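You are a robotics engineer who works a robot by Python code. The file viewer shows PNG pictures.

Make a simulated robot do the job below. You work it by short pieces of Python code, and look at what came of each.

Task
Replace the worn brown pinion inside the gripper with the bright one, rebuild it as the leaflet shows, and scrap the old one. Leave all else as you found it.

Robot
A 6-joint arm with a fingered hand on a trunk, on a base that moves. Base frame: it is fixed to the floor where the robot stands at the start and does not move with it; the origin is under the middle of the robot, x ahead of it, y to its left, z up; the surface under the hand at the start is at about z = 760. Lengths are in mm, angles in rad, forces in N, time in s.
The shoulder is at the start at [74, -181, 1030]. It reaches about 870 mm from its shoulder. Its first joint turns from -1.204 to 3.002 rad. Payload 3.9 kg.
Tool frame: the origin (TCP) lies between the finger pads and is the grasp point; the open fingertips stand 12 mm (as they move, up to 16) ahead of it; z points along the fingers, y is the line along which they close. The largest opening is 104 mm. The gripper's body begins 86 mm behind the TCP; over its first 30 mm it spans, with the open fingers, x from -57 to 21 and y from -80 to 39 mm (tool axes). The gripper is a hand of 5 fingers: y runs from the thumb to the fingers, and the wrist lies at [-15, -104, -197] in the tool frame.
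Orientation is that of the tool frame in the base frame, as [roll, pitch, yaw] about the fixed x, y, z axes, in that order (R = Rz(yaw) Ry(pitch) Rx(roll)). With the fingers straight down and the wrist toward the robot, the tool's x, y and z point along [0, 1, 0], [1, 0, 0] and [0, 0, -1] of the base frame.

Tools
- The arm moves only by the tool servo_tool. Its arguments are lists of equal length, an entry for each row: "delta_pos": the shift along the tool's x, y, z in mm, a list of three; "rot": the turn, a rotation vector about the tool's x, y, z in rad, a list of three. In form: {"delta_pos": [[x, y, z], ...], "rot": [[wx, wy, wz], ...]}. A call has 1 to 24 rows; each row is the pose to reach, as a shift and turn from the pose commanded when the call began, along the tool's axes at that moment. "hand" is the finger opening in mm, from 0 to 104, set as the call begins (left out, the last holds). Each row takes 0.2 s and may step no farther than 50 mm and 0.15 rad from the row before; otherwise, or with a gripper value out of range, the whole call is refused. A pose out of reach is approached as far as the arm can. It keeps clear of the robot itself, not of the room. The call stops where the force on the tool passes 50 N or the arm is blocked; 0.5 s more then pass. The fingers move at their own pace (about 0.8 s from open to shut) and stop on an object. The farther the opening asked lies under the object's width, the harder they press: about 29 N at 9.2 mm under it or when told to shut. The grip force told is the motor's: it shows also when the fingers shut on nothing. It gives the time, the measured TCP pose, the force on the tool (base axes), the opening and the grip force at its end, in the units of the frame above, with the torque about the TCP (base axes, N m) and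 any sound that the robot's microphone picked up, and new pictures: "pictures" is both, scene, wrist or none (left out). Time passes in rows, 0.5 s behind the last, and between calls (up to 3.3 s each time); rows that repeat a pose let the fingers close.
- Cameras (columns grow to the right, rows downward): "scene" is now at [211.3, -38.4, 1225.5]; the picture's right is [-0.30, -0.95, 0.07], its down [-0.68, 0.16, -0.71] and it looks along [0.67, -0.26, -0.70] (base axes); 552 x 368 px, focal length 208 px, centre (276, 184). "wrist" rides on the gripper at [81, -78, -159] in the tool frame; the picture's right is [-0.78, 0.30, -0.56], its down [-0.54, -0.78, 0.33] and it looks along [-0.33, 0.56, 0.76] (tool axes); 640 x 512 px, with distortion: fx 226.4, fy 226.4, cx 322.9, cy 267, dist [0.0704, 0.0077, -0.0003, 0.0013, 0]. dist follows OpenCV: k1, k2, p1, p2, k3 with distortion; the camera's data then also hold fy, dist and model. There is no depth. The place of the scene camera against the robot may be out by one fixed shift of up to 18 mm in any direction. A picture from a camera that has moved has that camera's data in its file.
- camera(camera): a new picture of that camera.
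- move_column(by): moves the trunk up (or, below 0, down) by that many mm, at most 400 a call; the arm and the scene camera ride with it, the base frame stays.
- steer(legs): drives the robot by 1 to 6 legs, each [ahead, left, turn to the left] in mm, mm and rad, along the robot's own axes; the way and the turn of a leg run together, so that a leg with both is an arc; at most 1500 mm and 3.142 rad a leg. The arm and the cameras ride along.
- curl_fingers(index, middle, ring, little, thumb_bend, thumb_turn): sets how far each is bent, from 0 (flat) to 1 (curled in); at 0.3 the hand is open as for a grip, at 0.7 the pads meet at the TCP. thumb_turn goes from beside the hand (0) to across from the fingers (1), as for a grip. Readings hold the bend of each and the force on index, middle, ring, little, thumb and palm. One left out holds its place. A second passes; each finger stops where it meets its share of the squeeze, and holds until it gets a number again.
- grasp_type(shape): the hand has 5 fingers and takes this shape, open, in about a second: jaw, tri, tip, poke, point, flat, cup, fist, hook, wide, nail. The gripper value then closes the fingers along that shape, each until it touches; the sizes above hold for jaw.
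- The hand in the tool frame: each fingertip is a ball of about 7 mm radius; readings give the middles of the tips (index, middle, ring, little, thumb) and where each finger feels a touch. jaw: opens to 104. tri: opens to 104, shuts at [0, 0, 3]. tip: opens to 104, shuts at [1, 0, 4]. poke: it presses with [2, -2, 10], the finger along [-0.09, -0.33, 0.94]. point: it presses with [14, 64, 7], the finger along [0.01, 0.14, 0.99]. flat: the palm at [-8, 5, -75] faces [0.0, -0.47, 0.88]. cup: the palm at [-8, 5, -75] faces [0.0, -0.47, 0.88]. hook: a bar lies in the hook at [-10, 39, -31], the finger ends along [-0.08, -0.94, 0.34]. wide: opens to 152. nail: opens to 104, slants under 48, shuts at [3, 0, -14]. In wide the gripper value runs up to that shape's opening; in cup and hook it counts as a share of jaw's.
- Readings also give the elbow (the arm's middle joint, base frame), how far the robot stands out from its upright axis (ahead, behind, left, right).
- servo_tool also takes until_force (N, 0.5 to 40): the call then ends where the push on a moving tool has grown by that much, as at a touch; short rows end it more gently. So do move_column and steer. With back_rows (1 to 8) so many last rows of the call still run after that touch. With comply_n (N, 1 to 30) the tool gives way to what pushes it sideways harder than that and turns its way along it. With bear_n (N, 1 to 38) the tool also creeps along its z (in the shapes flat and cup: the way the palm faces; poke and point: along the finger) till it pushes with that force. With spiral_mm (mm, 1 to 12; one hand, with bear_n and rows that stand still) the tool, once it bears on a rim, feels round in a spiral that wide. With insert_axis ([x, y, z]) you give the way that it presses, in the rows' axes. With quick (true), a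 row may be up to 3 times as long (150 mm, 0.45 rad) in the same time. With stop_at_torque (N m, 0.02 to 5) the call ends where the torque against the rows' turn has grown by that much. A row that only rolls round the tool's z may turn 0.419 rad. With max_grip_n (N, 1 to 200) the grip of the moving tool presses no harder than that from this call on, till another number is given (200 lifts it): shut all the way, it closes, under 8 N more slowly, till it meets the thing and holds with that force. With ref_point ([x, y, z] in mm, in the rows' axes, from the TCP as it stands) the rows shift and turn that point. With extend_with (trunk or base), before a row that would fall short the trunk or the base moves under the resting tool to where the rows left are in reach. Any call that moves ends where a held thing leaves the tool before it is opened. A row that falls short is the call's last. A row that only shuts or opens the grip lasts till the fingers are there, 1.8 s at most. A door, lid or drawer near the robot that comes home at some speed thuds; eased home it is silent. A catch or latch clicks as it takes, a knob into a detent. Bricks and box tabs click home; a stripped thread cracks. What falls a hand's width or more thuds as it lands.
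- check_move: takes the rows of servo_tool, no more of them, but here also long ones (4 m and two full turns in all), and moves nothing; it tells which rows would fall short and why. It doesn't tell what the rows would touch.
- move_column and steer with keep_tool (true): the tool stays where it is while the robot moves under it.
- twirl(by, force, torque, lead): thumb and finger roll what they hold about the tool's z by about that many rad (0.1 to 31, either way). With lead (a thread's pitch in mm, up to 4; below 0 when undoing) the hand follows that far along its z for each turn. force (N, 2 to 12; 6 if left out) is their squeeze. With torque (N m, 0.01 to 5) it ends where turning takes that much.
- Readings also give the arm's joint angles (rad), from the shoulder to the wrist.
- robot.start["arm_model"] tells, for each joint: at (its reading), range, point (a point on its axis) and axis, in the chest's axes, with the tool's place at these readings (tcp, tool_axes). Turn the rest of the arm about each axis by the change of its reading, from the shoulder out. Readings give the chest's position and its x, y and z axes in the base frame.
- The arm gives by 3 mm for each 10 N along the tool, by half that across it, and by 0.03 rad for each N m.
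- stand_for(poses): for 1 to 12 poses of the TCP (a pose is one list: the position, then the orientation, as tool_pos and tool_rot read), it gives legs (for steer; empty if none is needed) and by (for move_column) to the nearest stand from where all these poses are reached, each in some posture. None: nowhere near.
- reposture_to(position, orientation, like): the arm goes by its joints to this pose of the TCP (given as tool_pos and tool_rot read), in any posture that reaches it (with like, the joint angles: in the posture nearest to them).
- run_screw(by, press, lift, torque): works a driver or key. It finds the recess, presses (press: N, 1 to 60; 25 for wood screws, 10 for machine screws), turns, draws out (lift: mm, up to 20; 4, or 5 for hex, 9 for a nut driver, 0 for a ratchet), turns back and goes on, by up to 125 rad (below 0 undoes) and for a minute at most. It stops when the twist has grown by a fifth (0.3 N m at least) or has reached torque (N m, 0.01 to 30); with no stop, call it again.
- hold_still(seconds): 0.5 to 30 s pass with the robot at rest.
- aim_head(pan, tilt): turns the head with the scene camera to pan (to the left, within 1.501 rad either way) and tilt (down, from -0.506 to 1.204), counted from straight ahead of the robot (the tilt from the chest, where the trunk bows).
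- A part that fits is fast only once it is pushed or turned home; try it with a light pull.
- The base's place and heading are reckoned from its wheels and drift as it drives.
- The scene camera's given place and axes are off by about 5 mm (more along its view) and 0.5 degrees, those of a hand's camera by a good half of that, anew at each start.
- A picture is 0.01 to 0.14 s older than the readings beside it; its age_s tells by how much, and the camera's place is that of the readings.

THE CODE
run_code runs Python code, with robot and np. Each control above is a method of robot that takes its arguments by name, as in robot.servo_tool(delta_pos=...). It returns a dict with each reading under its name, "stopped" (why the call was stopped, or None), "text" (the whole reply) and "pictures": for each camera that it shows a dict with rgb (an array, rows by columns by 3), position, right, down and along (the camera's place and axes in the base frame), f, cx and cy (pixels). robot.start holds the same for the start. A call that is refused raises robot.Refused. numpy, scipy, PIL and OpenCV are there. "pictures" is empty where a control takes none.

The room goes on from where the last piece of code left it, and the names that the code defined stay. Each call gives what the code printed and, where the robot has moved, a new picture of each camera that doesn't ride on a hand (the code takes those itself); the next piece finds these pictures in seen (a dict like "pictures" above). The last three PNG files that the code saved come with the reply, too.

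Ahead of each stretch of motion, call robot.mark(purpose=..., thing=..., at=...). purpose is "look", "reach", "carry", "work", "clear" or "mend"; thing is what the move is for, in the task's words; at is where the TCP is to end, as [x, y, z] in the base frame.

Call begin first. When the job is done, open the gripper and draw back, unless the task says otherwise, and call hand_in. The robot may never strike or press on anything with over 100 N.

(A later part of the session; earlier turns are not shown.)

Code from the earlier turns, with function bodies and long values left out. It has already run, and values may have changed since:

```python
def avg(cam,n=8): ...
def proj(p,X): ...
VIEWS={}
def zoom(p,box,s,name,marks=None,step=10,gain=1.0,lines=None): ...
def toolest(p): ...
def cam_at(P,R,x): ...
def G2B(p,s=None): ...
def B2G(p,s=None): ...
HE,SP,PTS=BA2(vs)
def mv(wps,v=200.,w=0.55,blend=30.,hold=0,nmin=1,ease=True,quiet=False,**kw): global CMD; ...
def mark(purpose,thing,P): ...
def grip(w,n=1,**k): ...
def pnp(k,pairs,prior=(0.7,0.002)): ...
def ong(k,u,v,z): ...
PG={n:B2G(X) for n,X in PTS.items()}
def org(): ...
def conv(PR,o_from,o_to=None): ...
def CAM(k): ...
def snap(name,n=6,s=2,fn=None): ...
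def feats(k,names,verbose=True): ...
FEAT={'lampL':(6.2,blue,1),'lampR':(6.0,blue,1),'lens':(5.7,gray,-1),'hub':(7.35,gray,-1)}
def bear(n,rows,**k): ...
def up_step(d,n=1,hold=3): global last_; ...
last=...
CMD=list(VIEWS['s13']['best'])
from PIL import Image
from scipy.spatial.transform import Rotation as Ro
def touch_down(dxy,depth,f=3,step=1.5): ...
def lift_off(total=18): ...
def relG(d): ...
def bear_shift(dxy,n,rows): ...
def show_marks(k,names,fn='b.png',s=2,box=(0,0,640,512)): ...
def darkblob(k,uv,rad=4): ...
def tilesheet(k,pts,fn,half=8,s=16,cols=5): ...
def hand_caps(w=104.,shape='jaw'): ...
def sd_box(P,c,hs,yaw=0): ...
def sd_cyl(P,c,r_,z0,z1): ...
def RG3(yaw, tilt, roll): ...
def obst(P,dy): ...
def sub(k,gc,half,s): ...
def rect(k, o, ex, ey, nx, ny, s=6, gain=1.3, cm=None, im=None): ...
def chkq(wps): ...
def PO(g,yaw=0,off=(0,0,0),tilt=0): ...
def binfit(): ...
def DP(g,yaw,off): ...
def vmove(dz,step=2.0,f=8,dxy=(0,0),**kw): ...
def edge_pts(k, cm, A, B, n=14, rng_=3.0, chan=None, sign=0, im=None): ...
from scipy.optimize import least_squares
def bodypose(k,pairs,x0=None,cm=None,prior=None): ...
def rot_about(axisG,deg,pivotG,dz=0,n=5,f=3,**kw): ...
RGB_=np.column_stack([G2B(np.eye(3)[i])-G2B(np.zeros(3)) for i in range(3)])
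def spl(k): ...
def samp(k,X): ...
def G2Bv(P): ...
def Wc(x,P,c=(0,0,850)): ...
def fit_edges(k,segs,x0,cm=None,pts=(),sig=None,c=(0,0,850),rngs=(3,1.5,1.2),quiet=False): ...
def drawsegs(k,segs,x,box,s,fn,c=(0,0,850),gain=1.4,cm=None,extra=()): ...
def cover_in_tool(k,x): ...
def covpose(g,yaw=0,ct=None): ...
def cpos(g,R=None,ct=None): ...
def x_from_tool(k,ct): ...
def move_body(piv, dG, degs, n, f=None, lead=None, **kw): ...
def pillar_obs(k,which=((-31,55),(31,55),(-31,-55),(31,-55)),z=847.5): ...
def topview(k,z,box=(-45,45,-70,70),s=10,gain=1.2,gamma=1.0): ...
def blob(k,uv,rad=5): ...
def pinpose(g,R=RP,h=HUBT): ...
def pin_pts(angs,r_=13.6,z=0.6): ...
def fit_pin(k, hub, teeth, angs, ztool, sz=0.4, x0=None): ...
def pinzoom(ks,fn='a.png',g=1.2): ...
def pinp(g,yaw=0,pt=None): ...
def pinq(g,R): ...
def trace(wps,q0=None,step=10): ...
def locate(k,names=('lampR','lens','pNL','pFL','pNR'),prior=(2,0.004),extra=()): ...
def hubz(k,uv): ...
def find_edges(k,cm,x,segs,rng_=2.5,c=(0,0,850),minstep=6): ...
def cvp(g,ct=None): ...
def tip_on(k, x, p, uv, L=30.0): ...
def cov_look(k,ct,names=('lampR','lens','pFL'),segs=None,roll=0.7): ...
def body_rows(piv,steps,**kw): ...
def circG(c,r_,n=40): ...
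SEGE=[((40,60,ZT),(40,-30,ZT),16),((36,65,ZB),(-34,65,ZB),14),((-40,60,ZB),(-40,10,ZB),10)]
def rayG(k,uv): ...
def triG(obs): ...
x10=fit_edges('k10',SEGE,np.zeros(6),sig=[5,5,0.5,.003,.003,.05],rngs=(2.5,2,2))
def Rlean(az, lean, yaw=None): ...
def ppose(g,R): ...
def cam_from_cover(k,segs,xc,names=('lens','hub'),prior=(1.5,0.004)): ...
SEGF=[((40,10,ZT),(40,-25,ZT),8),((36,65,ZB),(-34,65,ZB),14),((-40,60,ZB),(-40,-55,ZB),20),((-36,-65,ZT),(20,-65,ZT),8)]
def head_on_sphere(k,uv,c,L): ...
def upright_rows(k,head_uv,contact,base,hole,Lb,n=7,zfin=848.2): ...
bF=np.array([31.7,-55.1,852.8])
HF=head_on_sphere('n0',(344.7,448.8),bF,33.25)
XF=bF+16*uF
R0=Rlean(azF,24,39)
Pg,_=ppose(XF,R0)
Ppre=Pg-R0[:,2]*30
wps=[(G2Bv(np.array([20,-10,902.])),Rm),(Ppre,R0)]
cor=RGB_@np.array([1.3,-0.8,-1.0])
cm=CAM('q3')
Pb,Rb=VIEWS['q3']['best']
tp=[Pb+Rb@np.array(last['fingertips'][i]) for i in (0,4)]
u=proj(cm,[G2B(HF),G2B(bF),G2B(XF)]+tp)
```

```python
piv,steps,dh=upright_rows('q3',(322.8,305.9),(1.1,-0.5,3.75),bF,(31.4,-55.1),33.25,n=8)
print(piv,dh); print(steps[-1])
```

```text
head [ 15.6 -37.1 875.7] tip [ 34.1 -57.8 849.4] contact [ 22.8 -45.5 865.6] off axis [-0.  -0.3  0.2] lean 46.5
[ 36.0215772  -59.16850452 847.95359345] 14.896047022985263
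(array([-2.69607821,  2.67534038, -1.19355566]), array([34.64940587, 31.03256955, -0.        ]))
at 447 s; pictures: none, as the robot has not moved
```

```python
mark('mend','far-right screw',G2Bv(np.array([33,-57,874.])))
r=body_rows(piv,steps,until_force=4)
print(last['stopped'],last.get('touch'))
p=snap('q4',6)
VIEWS['q4'].pop('best',None)
ob=locate('q4',names=('lens','hub'))
cm=CAM('q4')
Pb,Rb=VIEWS['q4']['best']
tp=[Pb+Rb@np.array(last['touch'][i]) for i in (0,4)]
Xc=B2G((tp[0]+tp[1])/2); print([B2G(t).round(1) for t in tp], Xc.round(1))
u=proj(cm,[G2B(Xc+np.array([0,0,dh])),G2B(np.array([31.4,-55.1,852.5])),G2B(Xc)]); print(u)
zoom(VIEWS['q4'],(u[2][0]-40,u[2][1]-40,u[2][0]+40,u[2][1]+40),12,'a.png',marks=u)
zoom(VIEWS['q4'],(0,0,640,512),2,'b.png',step=50)
```

```text
t449.0 G[ 36.2 -58.7 872.4] err [ 1.  -0.2 -0.7] [ 5. -2. -0.] F[ 0.4  0.9 -0.3] M[-0.03 -0.01 -0.02] w0.1 gf3.3 ff[4.1, 0.0, 0.1, 0.0, 4.3, 0.1]
   extra: {'touch': [[0.8, -0.2, 3.4], None, None, None, [1.7, -2.9, 3.5]]}
None [[0.8, -0.2, 3.4], None, None, None, [1.7, -2.9, 3.5]]
   q4 lens (array([ 0.69, -0.79]), np.float64(5.82), 0.13, 32)
   q4 hub (array([0.83, 0.3 ]), np.float64(7.5), 0.11, 32)
q4 d [-0.36  0.27  0.5 ] [-1.2 -1.6  4.1] res 0.34 G [ 35.51 -57.74 873.16]
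   resid [[-0.14, -0.31], [0.16, 0.34]]
[array([ 34.1, -56.2, 870.3]), array([ 31.5, -57.3, 870.6])] [ 32.8 -56.8 870.4]
[[322.77992242 307.1762846 ]
 [312.74947319 319.76744016]
 [318.94473349 313.70394797]]
at 449 s; pictures: scene, a.png, b.png
```

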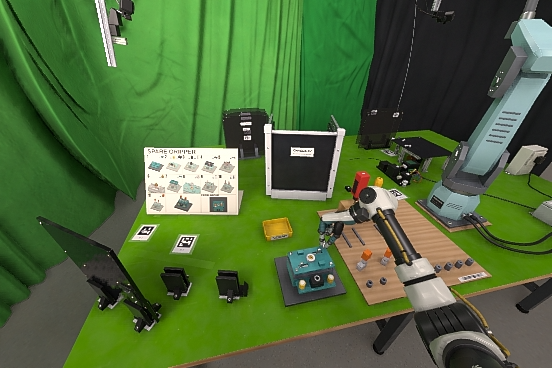

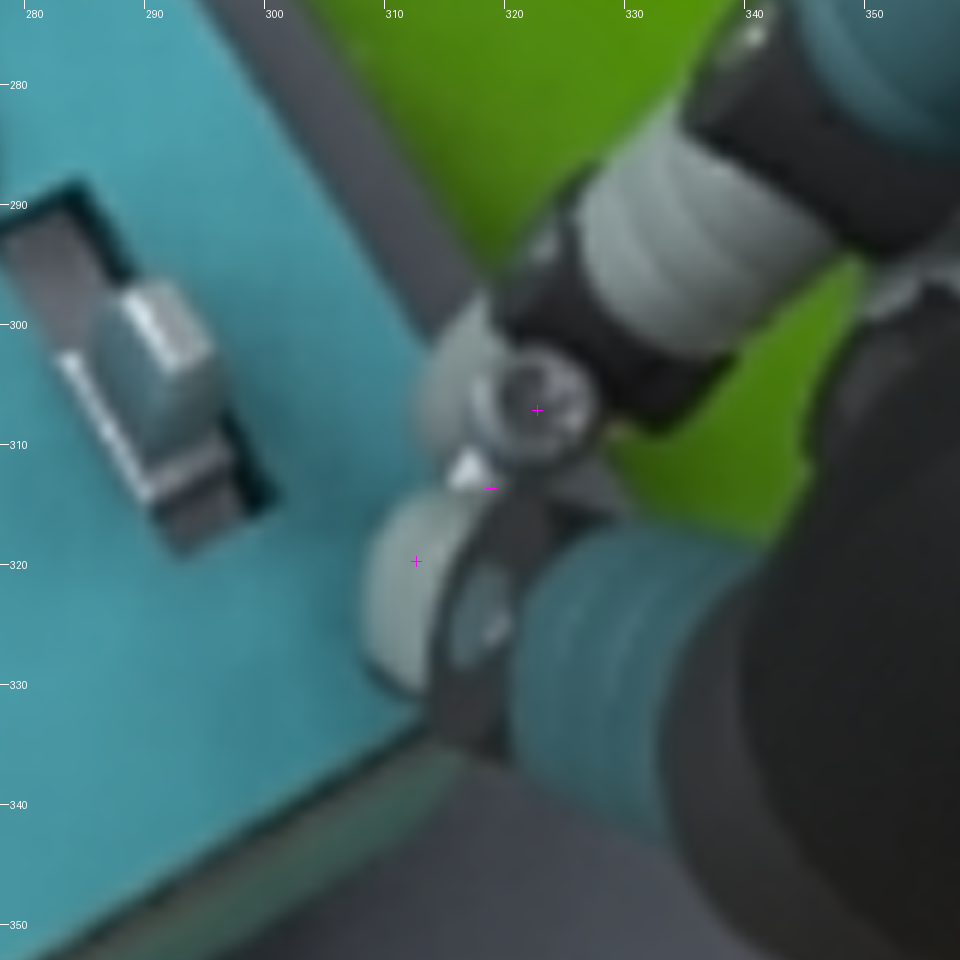

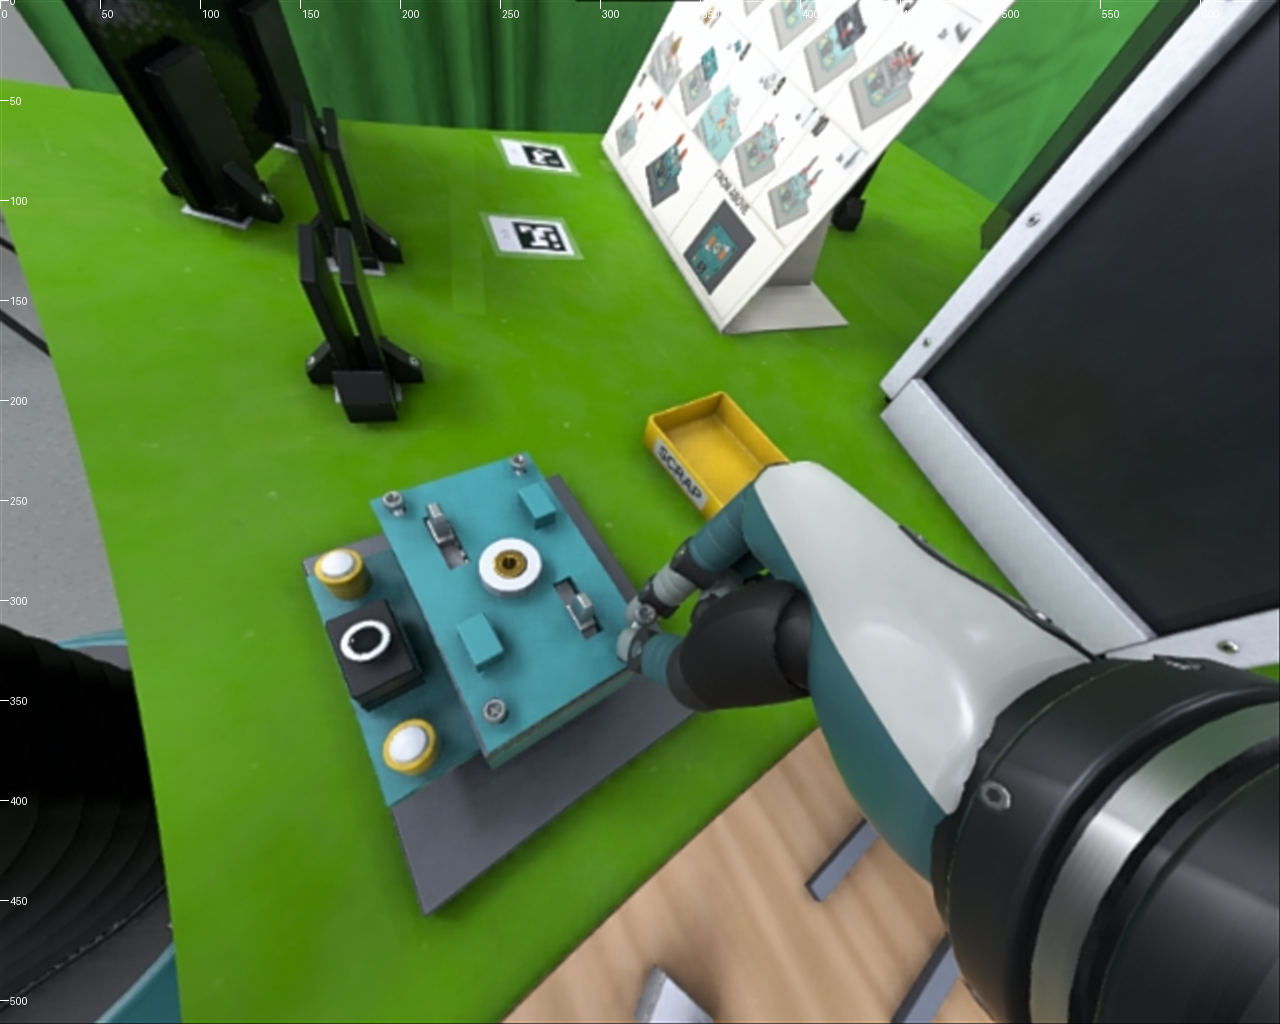

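```python
print(ong('q4',322.6,306.7,Xc[2]+dh))
mark('mend','far-right screw',CMD[0]+np.array([0,0,-7]))
r=vmove(-7,1.25,2.5,dxy=(-1.6,1.3))
print(last['stopped'],last.get('touch'))
p=snap('q5',6)
ob=locate('q5',names=('lens','hub'))
cm=CAM('q5')
Pb,Rb=VIEWS['q5']['best']
tp=[Pb+Rb@np.array(last['touch'][i]) for i in (0,4)]
Xc=B2G((tp[0]+tp[1])/2); print([B2G(t).round(1) for t in tp], Xc.round(1))
u=proj(cm,[G2B(Xc+np.array([0,0,dh])),G2B(np.array([31.4,-55.1,852.5])),G2B(Xc)]); print(u)
zoom(VIEWS['q5'],(u[2][0]-40,u[2][1]-40,u[2][0]+40,u[2][1]+40),12,'a.png',marks=u)
```

```text
[ 32.89316402 -56.33544053 885.33814579]
t450.5 G[ 34.8 -57.2 869.5] F[ 0.2  0.1 -0.3] M[-0.01 -0.    0.02] w0.1 gf3.0 ff[3.5, 0.0, 0.2, 0.0, 3.4, 0.0]  STOPPED: stopped in row 5: the force on the tool changed by as much as was asked; the commanded pose now lies on the row's line, as far along as the tool got
   extra: {'touch': [[0.6, 0.9, 4.2], None, None, None, [1.5, -3.5, 2.9]], 'stopped in row 5': "the force on the tool changed by as much as was asked; the commanded pose now lies on the row's line, as far along as the tool got"}
stopped in row 5: the force on the tool changed by as much as was asked; the commanded pose now lies on the row's line, as far along as the tool got [[0.6, 0.9, 4.2], None, None, None, [1.5, -3.5, 2.9]]
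   q5 lens (array([-0.91, -0.79]), np.float64(5.88), 0.12, 32)
   q5 hub (array([ 0.01, -0.07]), np.float64(7.41), 0.13, 32)
q5 d [ 0.39  0.07 -0.69] [-1.5 -2.   3.8] res 0.29 G [ 34.35 -56.95 869.61]
   resid [[-0.18, -0.27], [0.21, 0.29]]
[array([ 33.7, -54.7, 866. ]), array([ 30.1, -57.2, 867.5])] [ 31.9 -55.9 866.7]
[[323.00693884 307.09126993]
 [314.95373099 318.55910459]
 [319.14797529 313.57584013]]
at 451 s; pictures: scene, a.png
```

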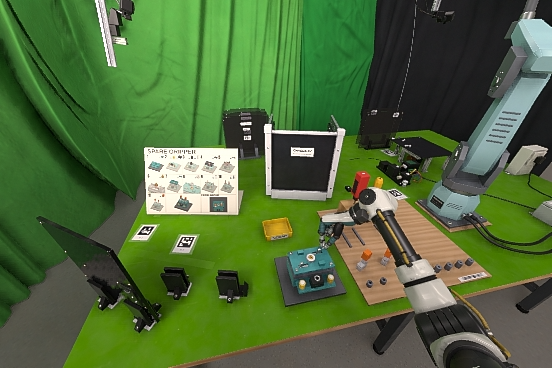

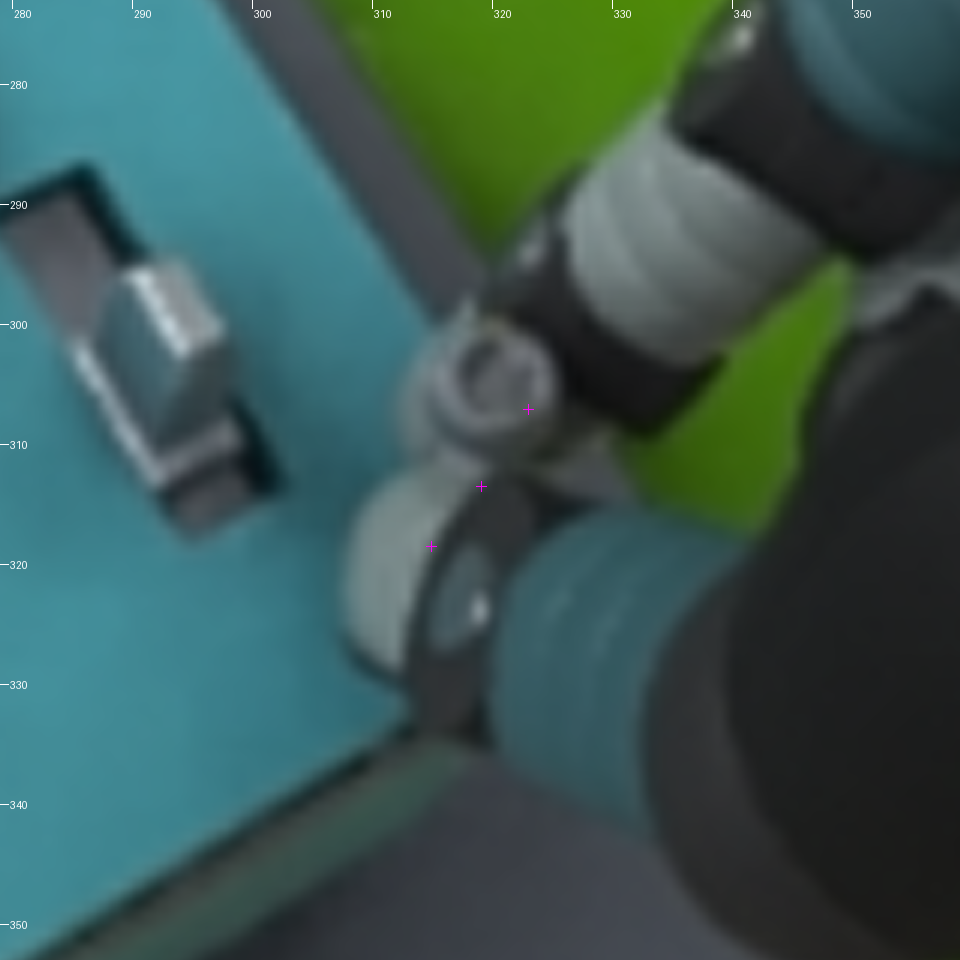

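```python
print(last['text'][:900])
for z in (881.5,883,885.5): print(z,ong('q5',320.2,304.7,z))
Ss=avg('scene'); VIEWS['sq5']=Ss
u=np.ravel(proj(Ss,G2B(np.array([31,-55,865.]))))
zoom(Ss,(u[0]-25,u[1]-25,u[0]+25,u[1]+25),20,'b.png',gain=1.2)
a=zoom(VIEWS['q4'],(300,285,345,335),11,None,gain=1.6); b=zoom(VIEWS['q5'],(300,285,345,335),11,None,gain=1.6)
Image.fromarray(np.hstack([np.array(a),np.array(b)])).save('a.png')
print(x10)
```

```text
time_s: 450.5
tool_pos: [773.6, -132.2, 869.5]
tool_rot: [3.131, -0.396, 2.052]
force: [0.2, 0.1, -0.3]
moment: [-0.01, 0.0, 0.02]
grip_width: 0.1
grasp_force: 3.0
shape: tip
bend: [0.68, 0.97, 0.99, 0.99, 0.7, 1.0]
finger forces: [3.5, 0.0, 0.2, 0.0, 3.4, 0.0]
fingertips: [[1.6, 5.1, 4.0], [-8.9, -3.6, -53.2], [-24.7, -6.3, -61.0], [-35.8, -7.0, -66.4], [1.5, -8.0, 3.1]]
touch: [[0.6, 0.9, 4.2], -, -, -, [1.5, -3.5, 2.9]]
joint angles: [0.48, 0.668, 0.0, 1.499, 1.297, -1.541, -0.372]
elbow: [426.1, -146.9, 993.5]
joints allow a turn about the tool's z of: [1.745, -0.873]
trunk travel left (down, up): [-323.0, 135.0]
robot x, y, heading: [307.7, 249.0, -0.097]
stands out: [571.0, 319.0, 296.0, 522.0]
chest position: [290.8, 251.5, 1217.4]
chest axes: [[0.9942, -0.0954, -0.0504], [0.0957, 0.9954, 0.0036], [0.0499, -0.0084, 0.9987]]
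head pan, tilt: [-0.312, 0.539]
stopped in row 5: the for
881.5 [ 31.03373805 -53.04085495 881.5       ]
883 [ 30.40031832 -53.40316722 883.        ]
885.5 [ 29.34461877 -54.007021   885.5       ]
[ 0.50615664 -0.49823397  0.63346374  0.00015208 -0.00111999  0.01588475]
at 451 s; pictures: b.png, a.png
```

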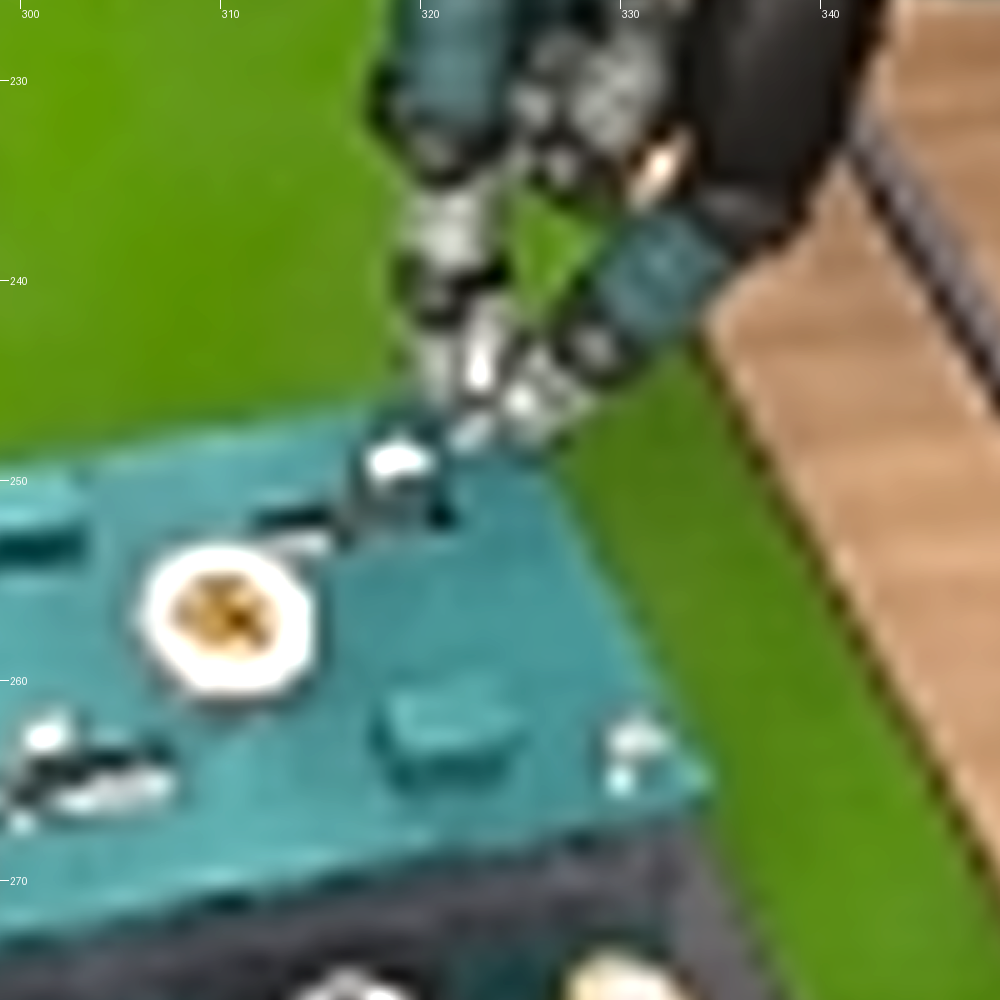

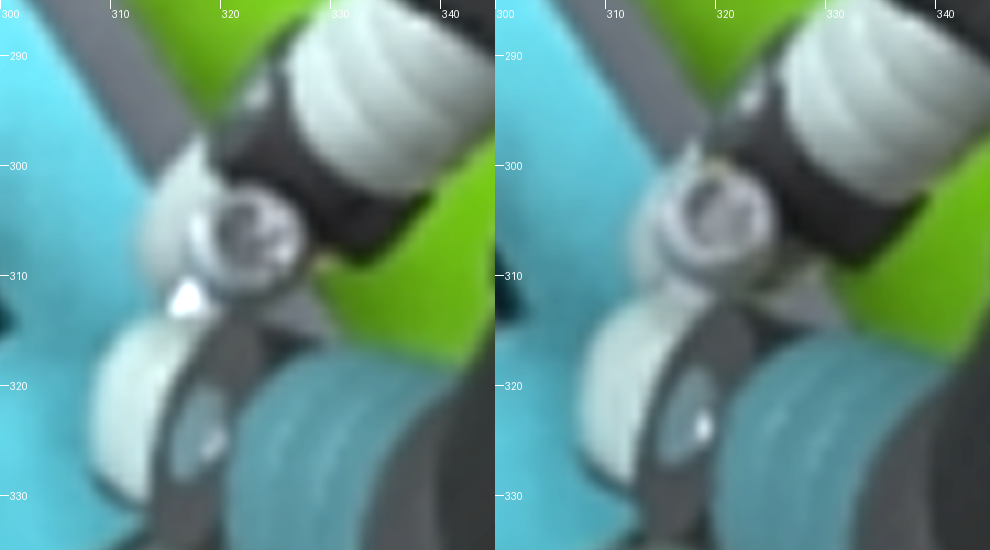

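```python
print(len(SEGE),len(SEGF))
for k in ['n0','q1','q3','q4','q5']:
    for nm,sg in (('E',SEGE),('F',SEGF)):
        try:
            x=fit_edges(k,sg,x10,sig=[5,5,0.05,.0005,.0005,.1])
            print('   ',nm,'FR hole at',B2G(Wc(x,np.array([[31,-55,852.5]]))[0]).round(2),'NR',B2G(Wc(x,np.array([[-31,-55,852.5]]))[0]).round(2),'FL',B2G(Wc(x,np.array([[31,55,852.5]]))[0]).round(2))
        except Exception as e: print(k,nm,e)
```

```text
3 4
n0 t [0.23 0.39 0.65] deg [ 0.01 -0.07  0.75] n 35 rms 0.25
    E FR hole at [ 31.95 -54.2  853.18] NR [-30.05 -55.01 853.11] FL [ 30.51  55.79 853.2 ]
n0 t [0.02 0.38 0.65] deg [ 0.01 -0.07  0.55] n 41 rms 0.23
    F FR hole at [ 31.54 -54.32 853.18] NR [-30.46 -54.91 853.11] FL [ 30.49  55.68 853.2 ]
q1 t [0.3  1.15 0.66] deg [ 0.01 -0.09  0.79] n 36 rms 0.31
    E FR hole at [ 32.06 -53.41 853.21] NR [-29.94 -54.27 853.11] FL [ 30.54  56.58 853.22]
q1 t [-1.41  0.37  2.71] deg [ 0.   -0.06  0.64] n 50 rms 0.36
    F FR hole at [ 30.2  -54.28 855.24] NR [-31.79 -54.97 855.18] FL [ 28.98  55.71 855.25]
q3 t [-0.06  2.05  0.67] deg [ 0.   -0.09  0.68] n 34 rms 0.4
    E FR hole at [ 31.59 -52.58 853.22] NR [-30.4  -53.32 853.12] FL [ 30.28  57.42 853.22]
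q3 t [ 0.04 -1.39  0.66] deg [ 0.01 -0.08  0.82] n 36 rms 0.29
    F FR hole at [ 31.82 -55.94 853.2 ] NR [-30.17 -56.83 853.11] FL [ 30.25  54.04 853.21]
q4 t [ 0.64 -0.5   0.64] deg [ 0.01 -0.06  1.01] n 26 rms 0.17
    E FR hole at [ 32.6  -54.94 853.16] NR [-29.39 -56.03 853.09] FL [ 30.66  55.04 853.18]
q4 t [ 0.62 -0.72  0.63] deg [ 0.01 -0.06  1.  ] n 36 rms 0.1
    F FR hole at [ 32.57 -55.17 853.16] NR [-29.42 -56.26 853.09] FL [ 30.65  54.81 853.18]
q5 t [0.33 3.41 0.63] deg [ 0.01 -0.06  0.89] n 40 rms 0.28
    E FR hole at [ 32.17 -51.11 853.15] NR [-29.82 -52.07 853.08] FL [ 30.47  58.88 853.17]
q5 t [ 0.49 -0.52  0.62] deg [ 0.01 -0.06  1.04] n 36 rms 0.18
    F FR hole at [ 32.47 -54.95 853.14] NR [-29.51 -56.07 853.08] FL [ 30.49  55.03 853.16]
at 451 s; pictures: none, as the robot has not moved
```

```python
def screwlook(k):
    snap(k,6); locate(k,names=('lens','hub'))
    x=fit_edges(k,SEGF,x10,sig=[5,5,0.05,.0005,.0005,.1])
    print('   FR hole',B2G(Wc(x,np.array([[31,-55,852.5]]))[0]).round(2),'FL',B2G(Wc(x,np.array([[31,55,852.5]]))[0]).round(2))
    cm=CAM(k); Pb,Rb=VIEWS[k]['best']
    Xc=B2G(Pb+Rb@np.array([1.2,-0.8,3.6])); print('   pinch',Xc.round(1),last['fingertips'][0],last['fingertips'][4],last.get('touch'))
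    u=proj(cm,[G2B(Xc+np.array([0,0,dh])),G2B(np.array([31.,-55.,852.5])),G2B(Xc)])
    zoom(VIEWS[k],(280,275,360,345),12,'a.png',marks=u,gain=1.4); return Xc
pivc=B2G(CMD[0]+CMD[1]@np.array([1.2,-0.8,3.6]))
# head must go toward (+1,-1): rotation vector = z x (1,-1,0)/sqrt2 *5deg
rv=np.cross([0,0,1.],[0.707,-0.707,0])*5
steps=[(np.array([0,0,0.7]),rv*0.25),(np.array([-0.8,-0.3,0.7]),rv*0.6),(np.array([-1.7,-0.6,0.7]),rv),(np.array([-2.6,-0.9,0.7]),rv)]
mark('mend','far-right screw',CMD[0]+RGB_@np.array([-2.6,-0.9,0.7]))
r=body_rows(pivc,steps,until_force=3)
Xc=screwlook('q6')
```

```text
t451.6 G[ 32.4 -57.5 870. ] err [0.  0.8 0. ] [-0.  1. -2.] F[ 0.2  0.7 -0.8] M[0.   0.   0.02] w0.1 gf2.9 ff[3.9, 0.1, 0.0, 0.0, 3.4, 0.0]
   extra: {'touch': [[1.2, 0.4, 4.0], None, None, None, [1.9, -3.2, 2.6]]}
   q6 lens (array([-0.65, -0.74]), np.float64(5.8), 0.09, 32)
   q6 hub (array([-0.47,  0.45]), np.float64(7.56), 0.12, 32)
q6 d [ 0.43 -0.68  1.05] [-1.2 -1.7  4.2] res 0.38 G [ 31.92 -58.1  871.29]
   resid [[-0.13, -0.35], [0.12, 0.38]]
q6 t [ 0.15 -1.1   0.65] deg [ 0.01 -0.07  0.75] n 36 rms 0.26
   FR hole [ 31.86 -55.69 853.18] FL [ 30.43  54.3  853.2 ]
   pinch [ 29.6 -56.5 868.7] [1.6, 5.1, 4.0] [1.5, -8.0, 3.1] [[1.2, 0.4, 4.0], None, None, None, [1.9, -3.2, 2.6]]
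at 452 s; pictures: scene, a.png
```

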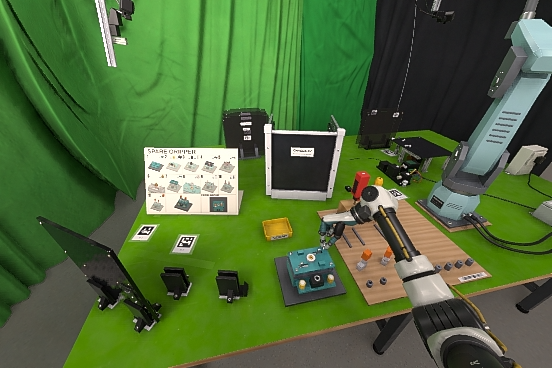

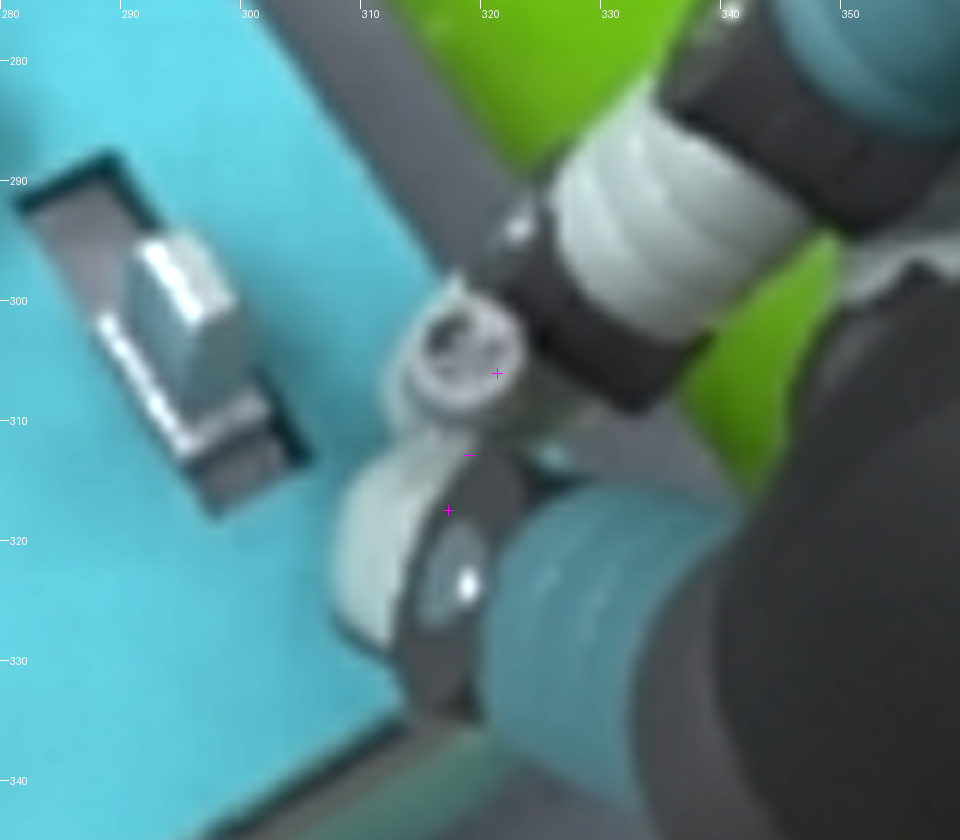

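```python
print(SEGF); print({n:PG[n] for n in ('lens','hub','lampR','lampL')})
def joint(k,names=('lens','hub','lampR'),segs=None,quiet=False):
    segs=segs or SEGF
    VIEWS[k].pop('best',None)
    ob=feats(k,names,verbose=False); pnp(k,ob[:2],prior=(2,0.004))
    P0,R0_=VIEWS[k]['best']; Pr,Rr=toolest(VIEWS[k])
    xc=fit_edges(k,segs,x10,sig=[5,5,0.05,.0005,.0005,.1],quiet=True); z=np.r_[np.zeros(6),xc[0],xc[1],xc[5]]
    def cam(z): 
        return cam_at(*conv((P0+z[:3],Ro.from_rotvec(z[3:6]).as_matrix()@R0_),VIEWS[k].get('org') or org()),HE)
    def cov(z): return np.array([z[6],z[7],0.3,0,0,z[8]])
    for rg in (2,1.5):
        cm=cam(z); E=find_edges(k,cm,cov(z),segs,rg)
        P=np.array([o[0] for o in E]);U=np.array([o[1] for o in E]);N=np.array([o[2] for o in E])
        def f(z):
            cm=cam(z); e=((proj(cm,Wc(cov(z),P))-U)*N).sum(1)*0.6
            ee=[(np.ravel(proj(cm,G2B(g)))-uv)*1.5 for g,uv in ob]
            return np.concatenate([e]+ee+[0.2*z[:3]/2,0.2*z[3:6]/0.003])
        s=least_squares(f,z,loss='soft_l1',f_scale=0.3); z=s.x
    VIEWS[k]['best']=(P0+z[:3],Ro.from_rotvec(z[3:6]).as_matrix()@R0_)
    x=cov(z)
    print(k,'TCP',B2G(VIEWS[k]['best'][0]).round(2),'vs reading',(B2G(VIEWS[k]['best'][0])-B2G(Pr)).round(2),'cover',z[6:8].round(2),np.degrees(z[8]).round(2),'FR',B2G(Wc(x,np.array([[31,-55,852.5]]))[0]).round(2)[:2],'rms',np.sqrt(np.mean(s.fun[:len(E)]**2)).round(2),s.fun[len(E):len(E)+2*len(ob)].round(2))
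    return x
for k in ('q4','q5','q6'): joint(k)
for k,uv in (('q4',(322.6,306.7)),('q5',(320.2,304.7)),('q6',(319,303.8))):
    Pb,Rb=VIEWS[k]['best']; Xc=B2G(Pb+Rb@np.array([1.2,-0.8,3.6])); print(k,Xc.round(1),ong(k,*uv,Xc[2]+dh).round(1))
```

```text
[((40, 10, 852.5), (40, -25, 852.5), 8), ((36, 65, 847.5), (-34, 65, 847.5), 14), ((-40, 60, 847.5), (-40, -55, 847.5), 20), ((-36, -65, 852.5), (20, -65, 852.5), 8)]
{'lens': array([-62.20427037,   0.        , 847.05336698]), 'hub': array([  0.        ,   0.        , 862.23391436]), 'lampR': array([-62.20427037, -44.74529123, 839.38419694]), 'lampL': array([-62.20427037,  44.74529123, 839.38419694])}
q4 d [-0.36  0.27  0.5 ] [-1.2 -1.6  4.1] res 0.34 G [ 35.51 -57.74 873.16]
q4 TCP [ 35.54 -57.48 873.02] vs reading [-0.38  0.44  0.35] cover [ 0.57 -0.51] 1.12 FR [ 32.64 -54.89] rms 0.06 [ 0.19  0.27 -0.01 -0.54 -0.15  0.02]
q5 d [ 0.39  0.07 -0.69] [-1.5 -2.   3.8] res 0.29 G [ 34.35 -56.95 869.61]
q5 TCP [ 34.32 -56.95 870.11] vs reading [ 0.34  0.15 -0.2 ] cover [ 0.45 -0.48] 1.15 FR [ 32.54 -54.85] rms 0.08 [ 0.45  0.09 -0.15 -0.36 -0.13  0.11]
q6 d [ 0.43 -0.68  1.05] [-1.2 -1.7  4.2] res 0.38 G [ 31.92 -58.1  871.29]
q6 TCP [ 31.83 -58.08 870.24] vs reading [ 0.47 -0.56 -0.  ] cover [ 0.   -1.22] 0.79 FR [ 31.76 -55.79] rms 0.19 [ 0.34  0.34 -0.   -1.01 -0.28  0.02]
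q4 [ 33.4 -56.  870.1] [ 33. -56. 885.]
q5 [ 32.2 -55.5 867.2] [ 30.9 -53.1 882.1]
q6 [ 29.5 -56.4 867.6] [ 28.9 -53.8 882.5]
at 452 s; pictures: none, as the robot has not moved
```

```python
Pb,Rb=VIEWS['q6']['best']; offc=B2G(CMD[0])-B2G(Pb); print(offc)
pivh=np.array([31.76,-55.79,850.])+offc
rv=np.cross([0,0,1.],[0.82,-0.57,0])*5.5
steps=[(np.array([-0.5,0.5,0]),rv*0),(np.array([-1.0,1.0,-0.3]),rv*0),(np.array([-1.0,1.0,-0.8]),rv*0.3),(np.array([-0.9,0.9,-1.4]),rv*0.65),(np.array([-0.8,0.8,-2.2]),rv),(np.array([-0.8,0.8,-3.2]),rv),(np.array([-0.8,0.8,-4.2]),rv)]
mark('mend','far-right screw',CMD[0]+RGB_@np.array([1.0,-0.5,-4.2]))
r=body_rows(pivh,steps,until_force=2.5)
Xc=screwlook('q7'); joint('q7')
```

```text
[ 0.53137811 -0.16180427 -0.27036091]
t453.6 G[ 32.5 -57.8 869.2] F[0.7 0.6 1.1] M[ 0.01 -0.02  0.  ] w0.1 gf3.1 ff[4.2, 0.0, 0.1, 0.0, 4.0, 0.0]  STOPPED: stopped in row 7: the force on the tool changed by as much as was asked; the commanded pose now lies on the row's line, as far along as the tool got
   extra: {'touch': [[1.0, 1.4, 3.8], None, None, None, [1.7, -2.8, 3.4]], 'stopped in row 7': "the force on the tool changed by as much as was asked; the commanded pose now lies on the row's line, as far along as the tool got"}
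   q7 lens (array([-0.73, -0.71]), np.float64(5.82), 0.13, 32)
   q7 hub (array([-0.79,  0.62]), np.float64(7.63), 0.11, 32)
q7 d [ 0.64 -1.18  1.64] [-0.9 -1.4  4. ] res 0.41 G [ 32.59 -59.44 870.84]
   resid [[-0.1, -0.37], [0.07, 0.41]]
q7 t [-0.78 -1.68  0.63] deg [ 0.   -0.06  0.17] n 30 rms 0.18
   FR hole [ 30.38 -56.58 853.16] FL [ 30.05  53.42 853.17]
   pinch [ 30.1 -57.7 868.5] [1.6, 5.1, 4.0] [1.5, -8.0, 3.1] [[1.0, 1.4, 3.8], None, None, None, [1.7, -2.8, 3.4]]
q7 d [ 0.64 -1.18  1.64] [-0.9 -1.4  4. ] res 0.41 G [ 32.59 -59.44 870.84]
q7 TCP [ 31.97 -58.36 867.67] vs reading [ 0.24  0.05 -1.53] cover [-0.99 -1.2 ] 0.06 FR [ 30.06 -56.17] rms 0.18 [-0.07  0.15  0.59 -2.01 -0.2   0.06]
at 454 s; pictures: scene, a.png
```

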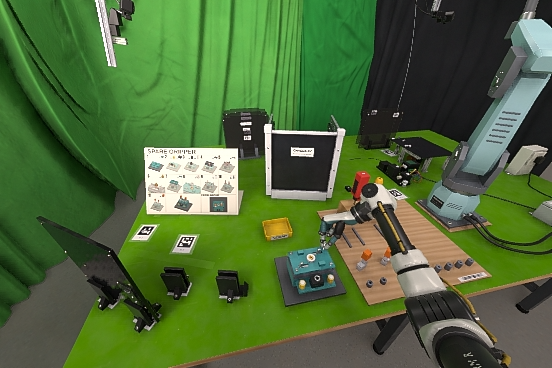

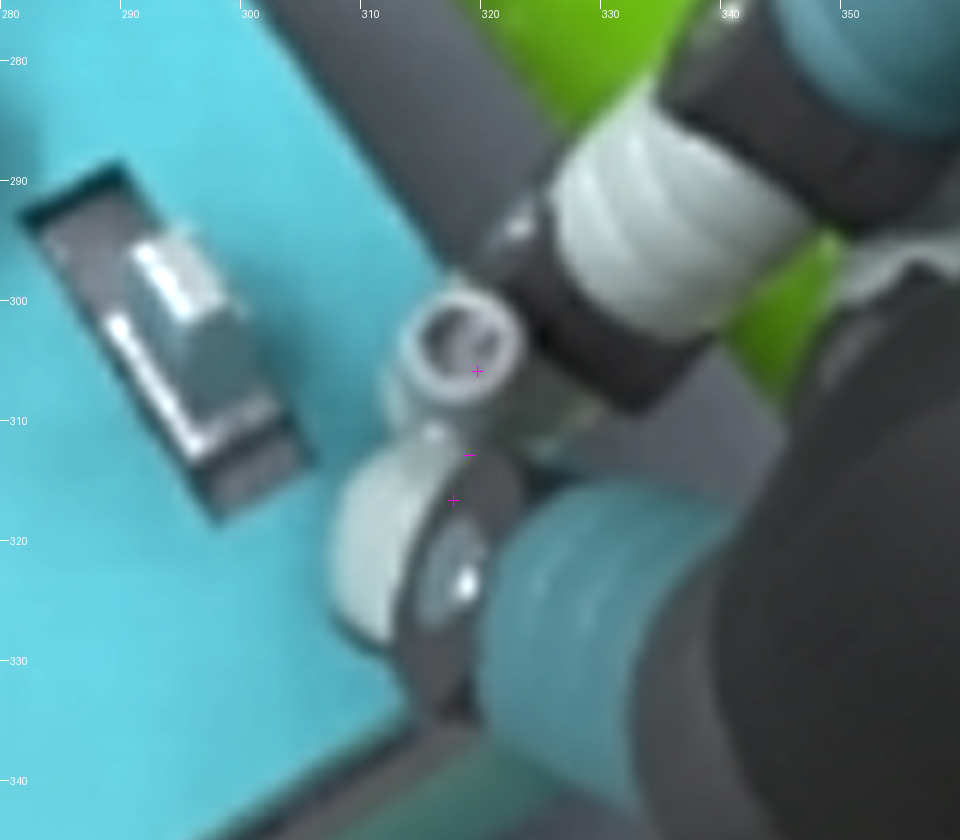

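```python
print(FEAT)
for k in ('q4','q5','q6','q7'):
    cm=CAM(k)
    pts=[(n,np.ravel(proj(cm,G2B(np.array(g,float))))) for n,g in (('NL',(-31,55,859)),('NR',(-31,-55,859)),('FL',(31,55,859)),('hub',PG['hub']),('lens',PG['lens']),('lampR',PG['lampR']),('lampL',PG['lampL']))]
    tilesheet(k,pts,'t_%s.png'%k,half=10,s=9,cols=7)
Image.fromarray(np.vstack([np.array(Image.open('t_%s.png'%k)) for k in ('q4','q5','q6','q7')])).save('a.png')
import os
for k in ('q4','q5','q6','q7'): os.remove('t_%s.png'%k)
```

```text
{'lampL': (6.2, <function <lambda> at 0x7fbddb031da0>, 1), 'lampR': (6.0, <function <lambda> at 0x7fbddb031da0>, 1), 'lens': (5.7, <function <lambda> at 0x7fbddb031d00>, -1), 'hub': (7.35, <function <lambda> at 0x7fbddb031d00>, -1), 'pNL': (2.8, <function <lambda> at 0x7fbddb031d00>, -1), 'pFL': (2.8, <function <lambda> at 0x7fbddb031d00>, -1), 'pNR': (2.8, <function <lambda> at 0x7fbddb031d00>, -1), 'pFR': (2.8, <function <lambda> at 0x7fbddb031d00>, -1)}
at 454 s; pictures: a.png
```

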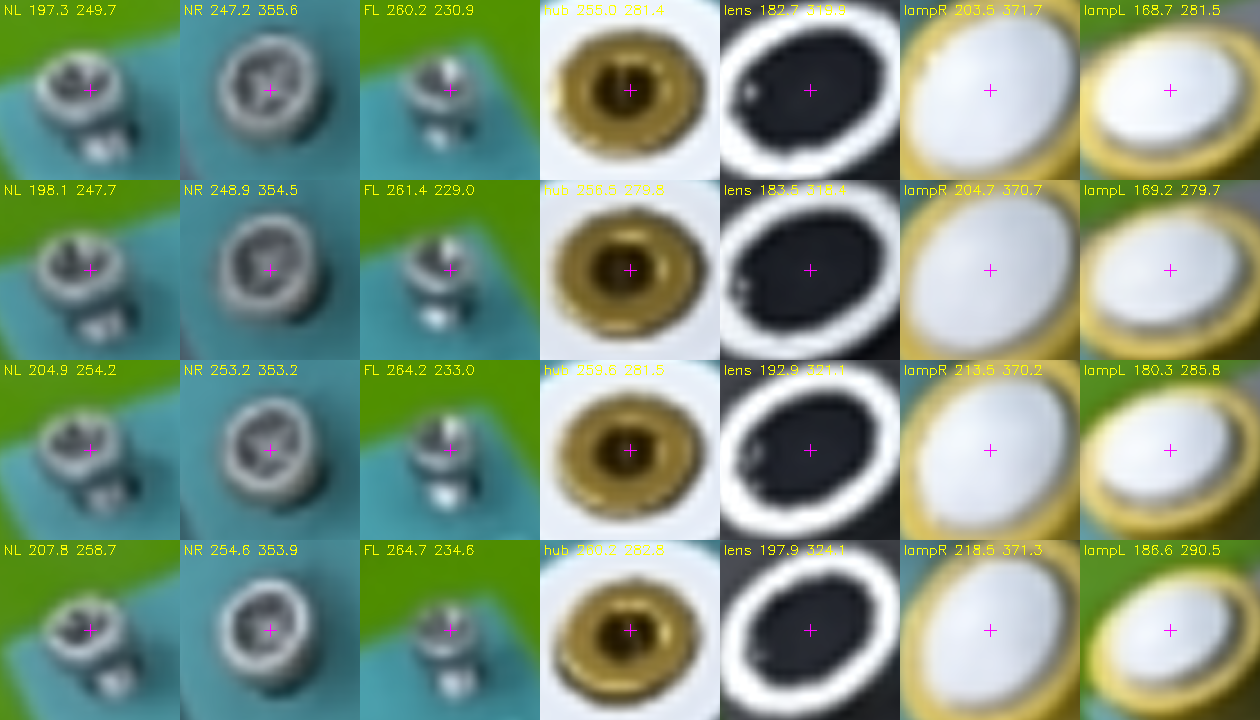

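```python
k='q7'; Pb,Rb=VIEWS[k]['best']; Xc=B2G(Pb+Rb@np.array([1.2,-0.8,3.6])); print(k,Xc.round(1),[ong(k,318.7,303.4,z).round(1) for z in (880,882.3)])
print(B2G(CMD[0]),relG(CMD[1]) if callable(relG) else None)
```

```text
q7 [ 29.4 -56.6 865.3] [array([ 30.1, -54.1, 880. ]), array([ 29.4, -54.9, 882.3])]
[ 32.48389618 -57.84482392 869.2       ] [[ 771.01266292 -131.45463412  868.9331889 ]
 [ 772.03059442 -132.10253912  869.67077589]
 [ 771.72442133 -132.53341803  868.35905892]]
at 454 s; pictures: none, as the robot has not moved
```

```python
pivc=B2G(CMD[0])
z3=np.zeros(3)
steps=[(np.array([0.3,0.3,0.6]),z3),(np.array([1.0,0.9,0.7]),z3),(np.array([1.5,1.4,0.7]),z3)]
mark('mend','far-right screw',CMD[0]+RGB_@steps[-1][0])
r=body_rows(pivc,steps,until_force=3)
Xc=screwlook('q8'); joint('q8')
```

```text
t455.1 G[ 33.  -55.8 870.1] err [-1.   0.6  0.2] [ 0. -2. -0.] F[ 0.1 -0.5 -0.5] M[ 0.02 -0.05 -0.01] w0.1 gf3.3 ff[4.0, 0.0, 0.0, 0.0, 3.8, 0.0]
   extra: {'touch': [[1.9, 1.3, 3.8], None, None, None, [0.9, -3.5, 4.8]]}
   q8 lens (array([-0.4 , -1.46]), np.float64(5.77), 0.12, 32)
   q8 hub (array([-0.54, -0.13]), np.float64(7.6), 0.01, 32)
q8 d [ 0.07 -1.42  1.31] [-1.  -1.3  4. ] res 0.37 G [ 33.09 -56.89 871.56]
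   resid [[-0.09, -0.35], [0.07, 0.37]]
q8 t [-0.74 -1.72  0.63] deg [ 0.   -0.06  0.14] n 30 rms 0.24
   FR hole [ 30.4  -56.64 853.16] FL [ 30.12  53.36 853.17]
   pinch [ 30.6 -55.1 869.2] [1.6, 5.1, 4.0] [1.5, -8.0, 3.1] [[1.9, 1.3, 3.8], None, None, None, [0.9, -3.5, 4.8]]
q8 d [ 0.07 -1.42  1.31] [-1.  -1.3  4. ] res 0.37 G [ 33.09 -56.89 871.56]
q8 TCP [ 32.45 -56.07 868.7 ] vs reading [-0.29 -0.56 -1.55] cover [-0.93 -1.41] 0.0 FR [ 30.07 -56.41] rms 0.19 [-0.05  0.08  0.5  -1.95 -0.21  0.12]
at 455 s; pictures: scene, a.png
```

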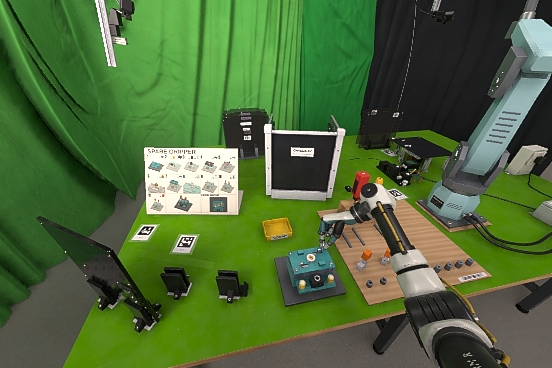

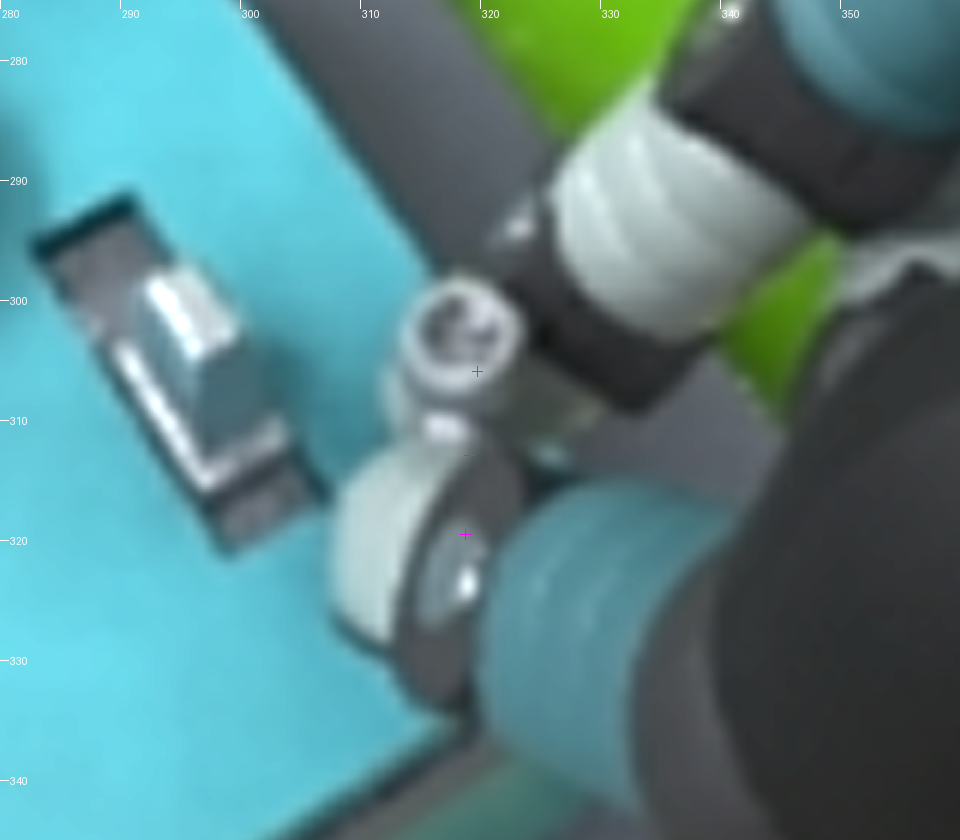

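```python
for k in ('q4','q5','q6','q7','q8'): print(k,B2G(CAM(k)['position']).round(0))
def covlines(x,z):
    c=np.array([[40,65,z],[-40,65,z],[-40,-65,z],[40,-65,z],[40,65,z]],float)
    P=np.vstack([np.linspace(c[i],c[i+1],12) for i in range(4)]); return Wc(x,P)
k='q8'; VIEWS[k].pop('best',None); ob=feats(k,('lens','lampR','hub')); pnp(k,ob[:2],prior=(0.7,0.004)); cm=CAM(k)
zoom(VIEWS[k],(170,215,340,400),6,'a.png',lines=[proj(cm,covlines(np.zeros(6),852.5))],step=20,gain=1.2)
zoom(VIEWS[k],(170,215,340,400),6,'b.png',step=20,gain=1.2)
```

```text
q4 [ -40.  -95. 1055.]
q5 [ -41.  -94. 1052.]
q6 [ -31. -108. 1053.]
q7 [ -17. -116. 1053.]
q8 [ -17. -114. 1054.]
   q8 lens (array([-0.4 , -1.46]), np.float64(5.77), 0.12, 32)
   q8 lampR (array([-0.28, -1.39]), np.float64(5.99), 0.1, 32)
   q8 hub (array([-0.54, -0.13]), np.float64(7.6), 0.01, 32)
q8 d [-0.37 -0.72 -0.42] [-1.7 -0.7  1.9] res 0.14 G [ 32.52 -56.29 869.83]
at 455 s; pictures: a.png, b.png
```

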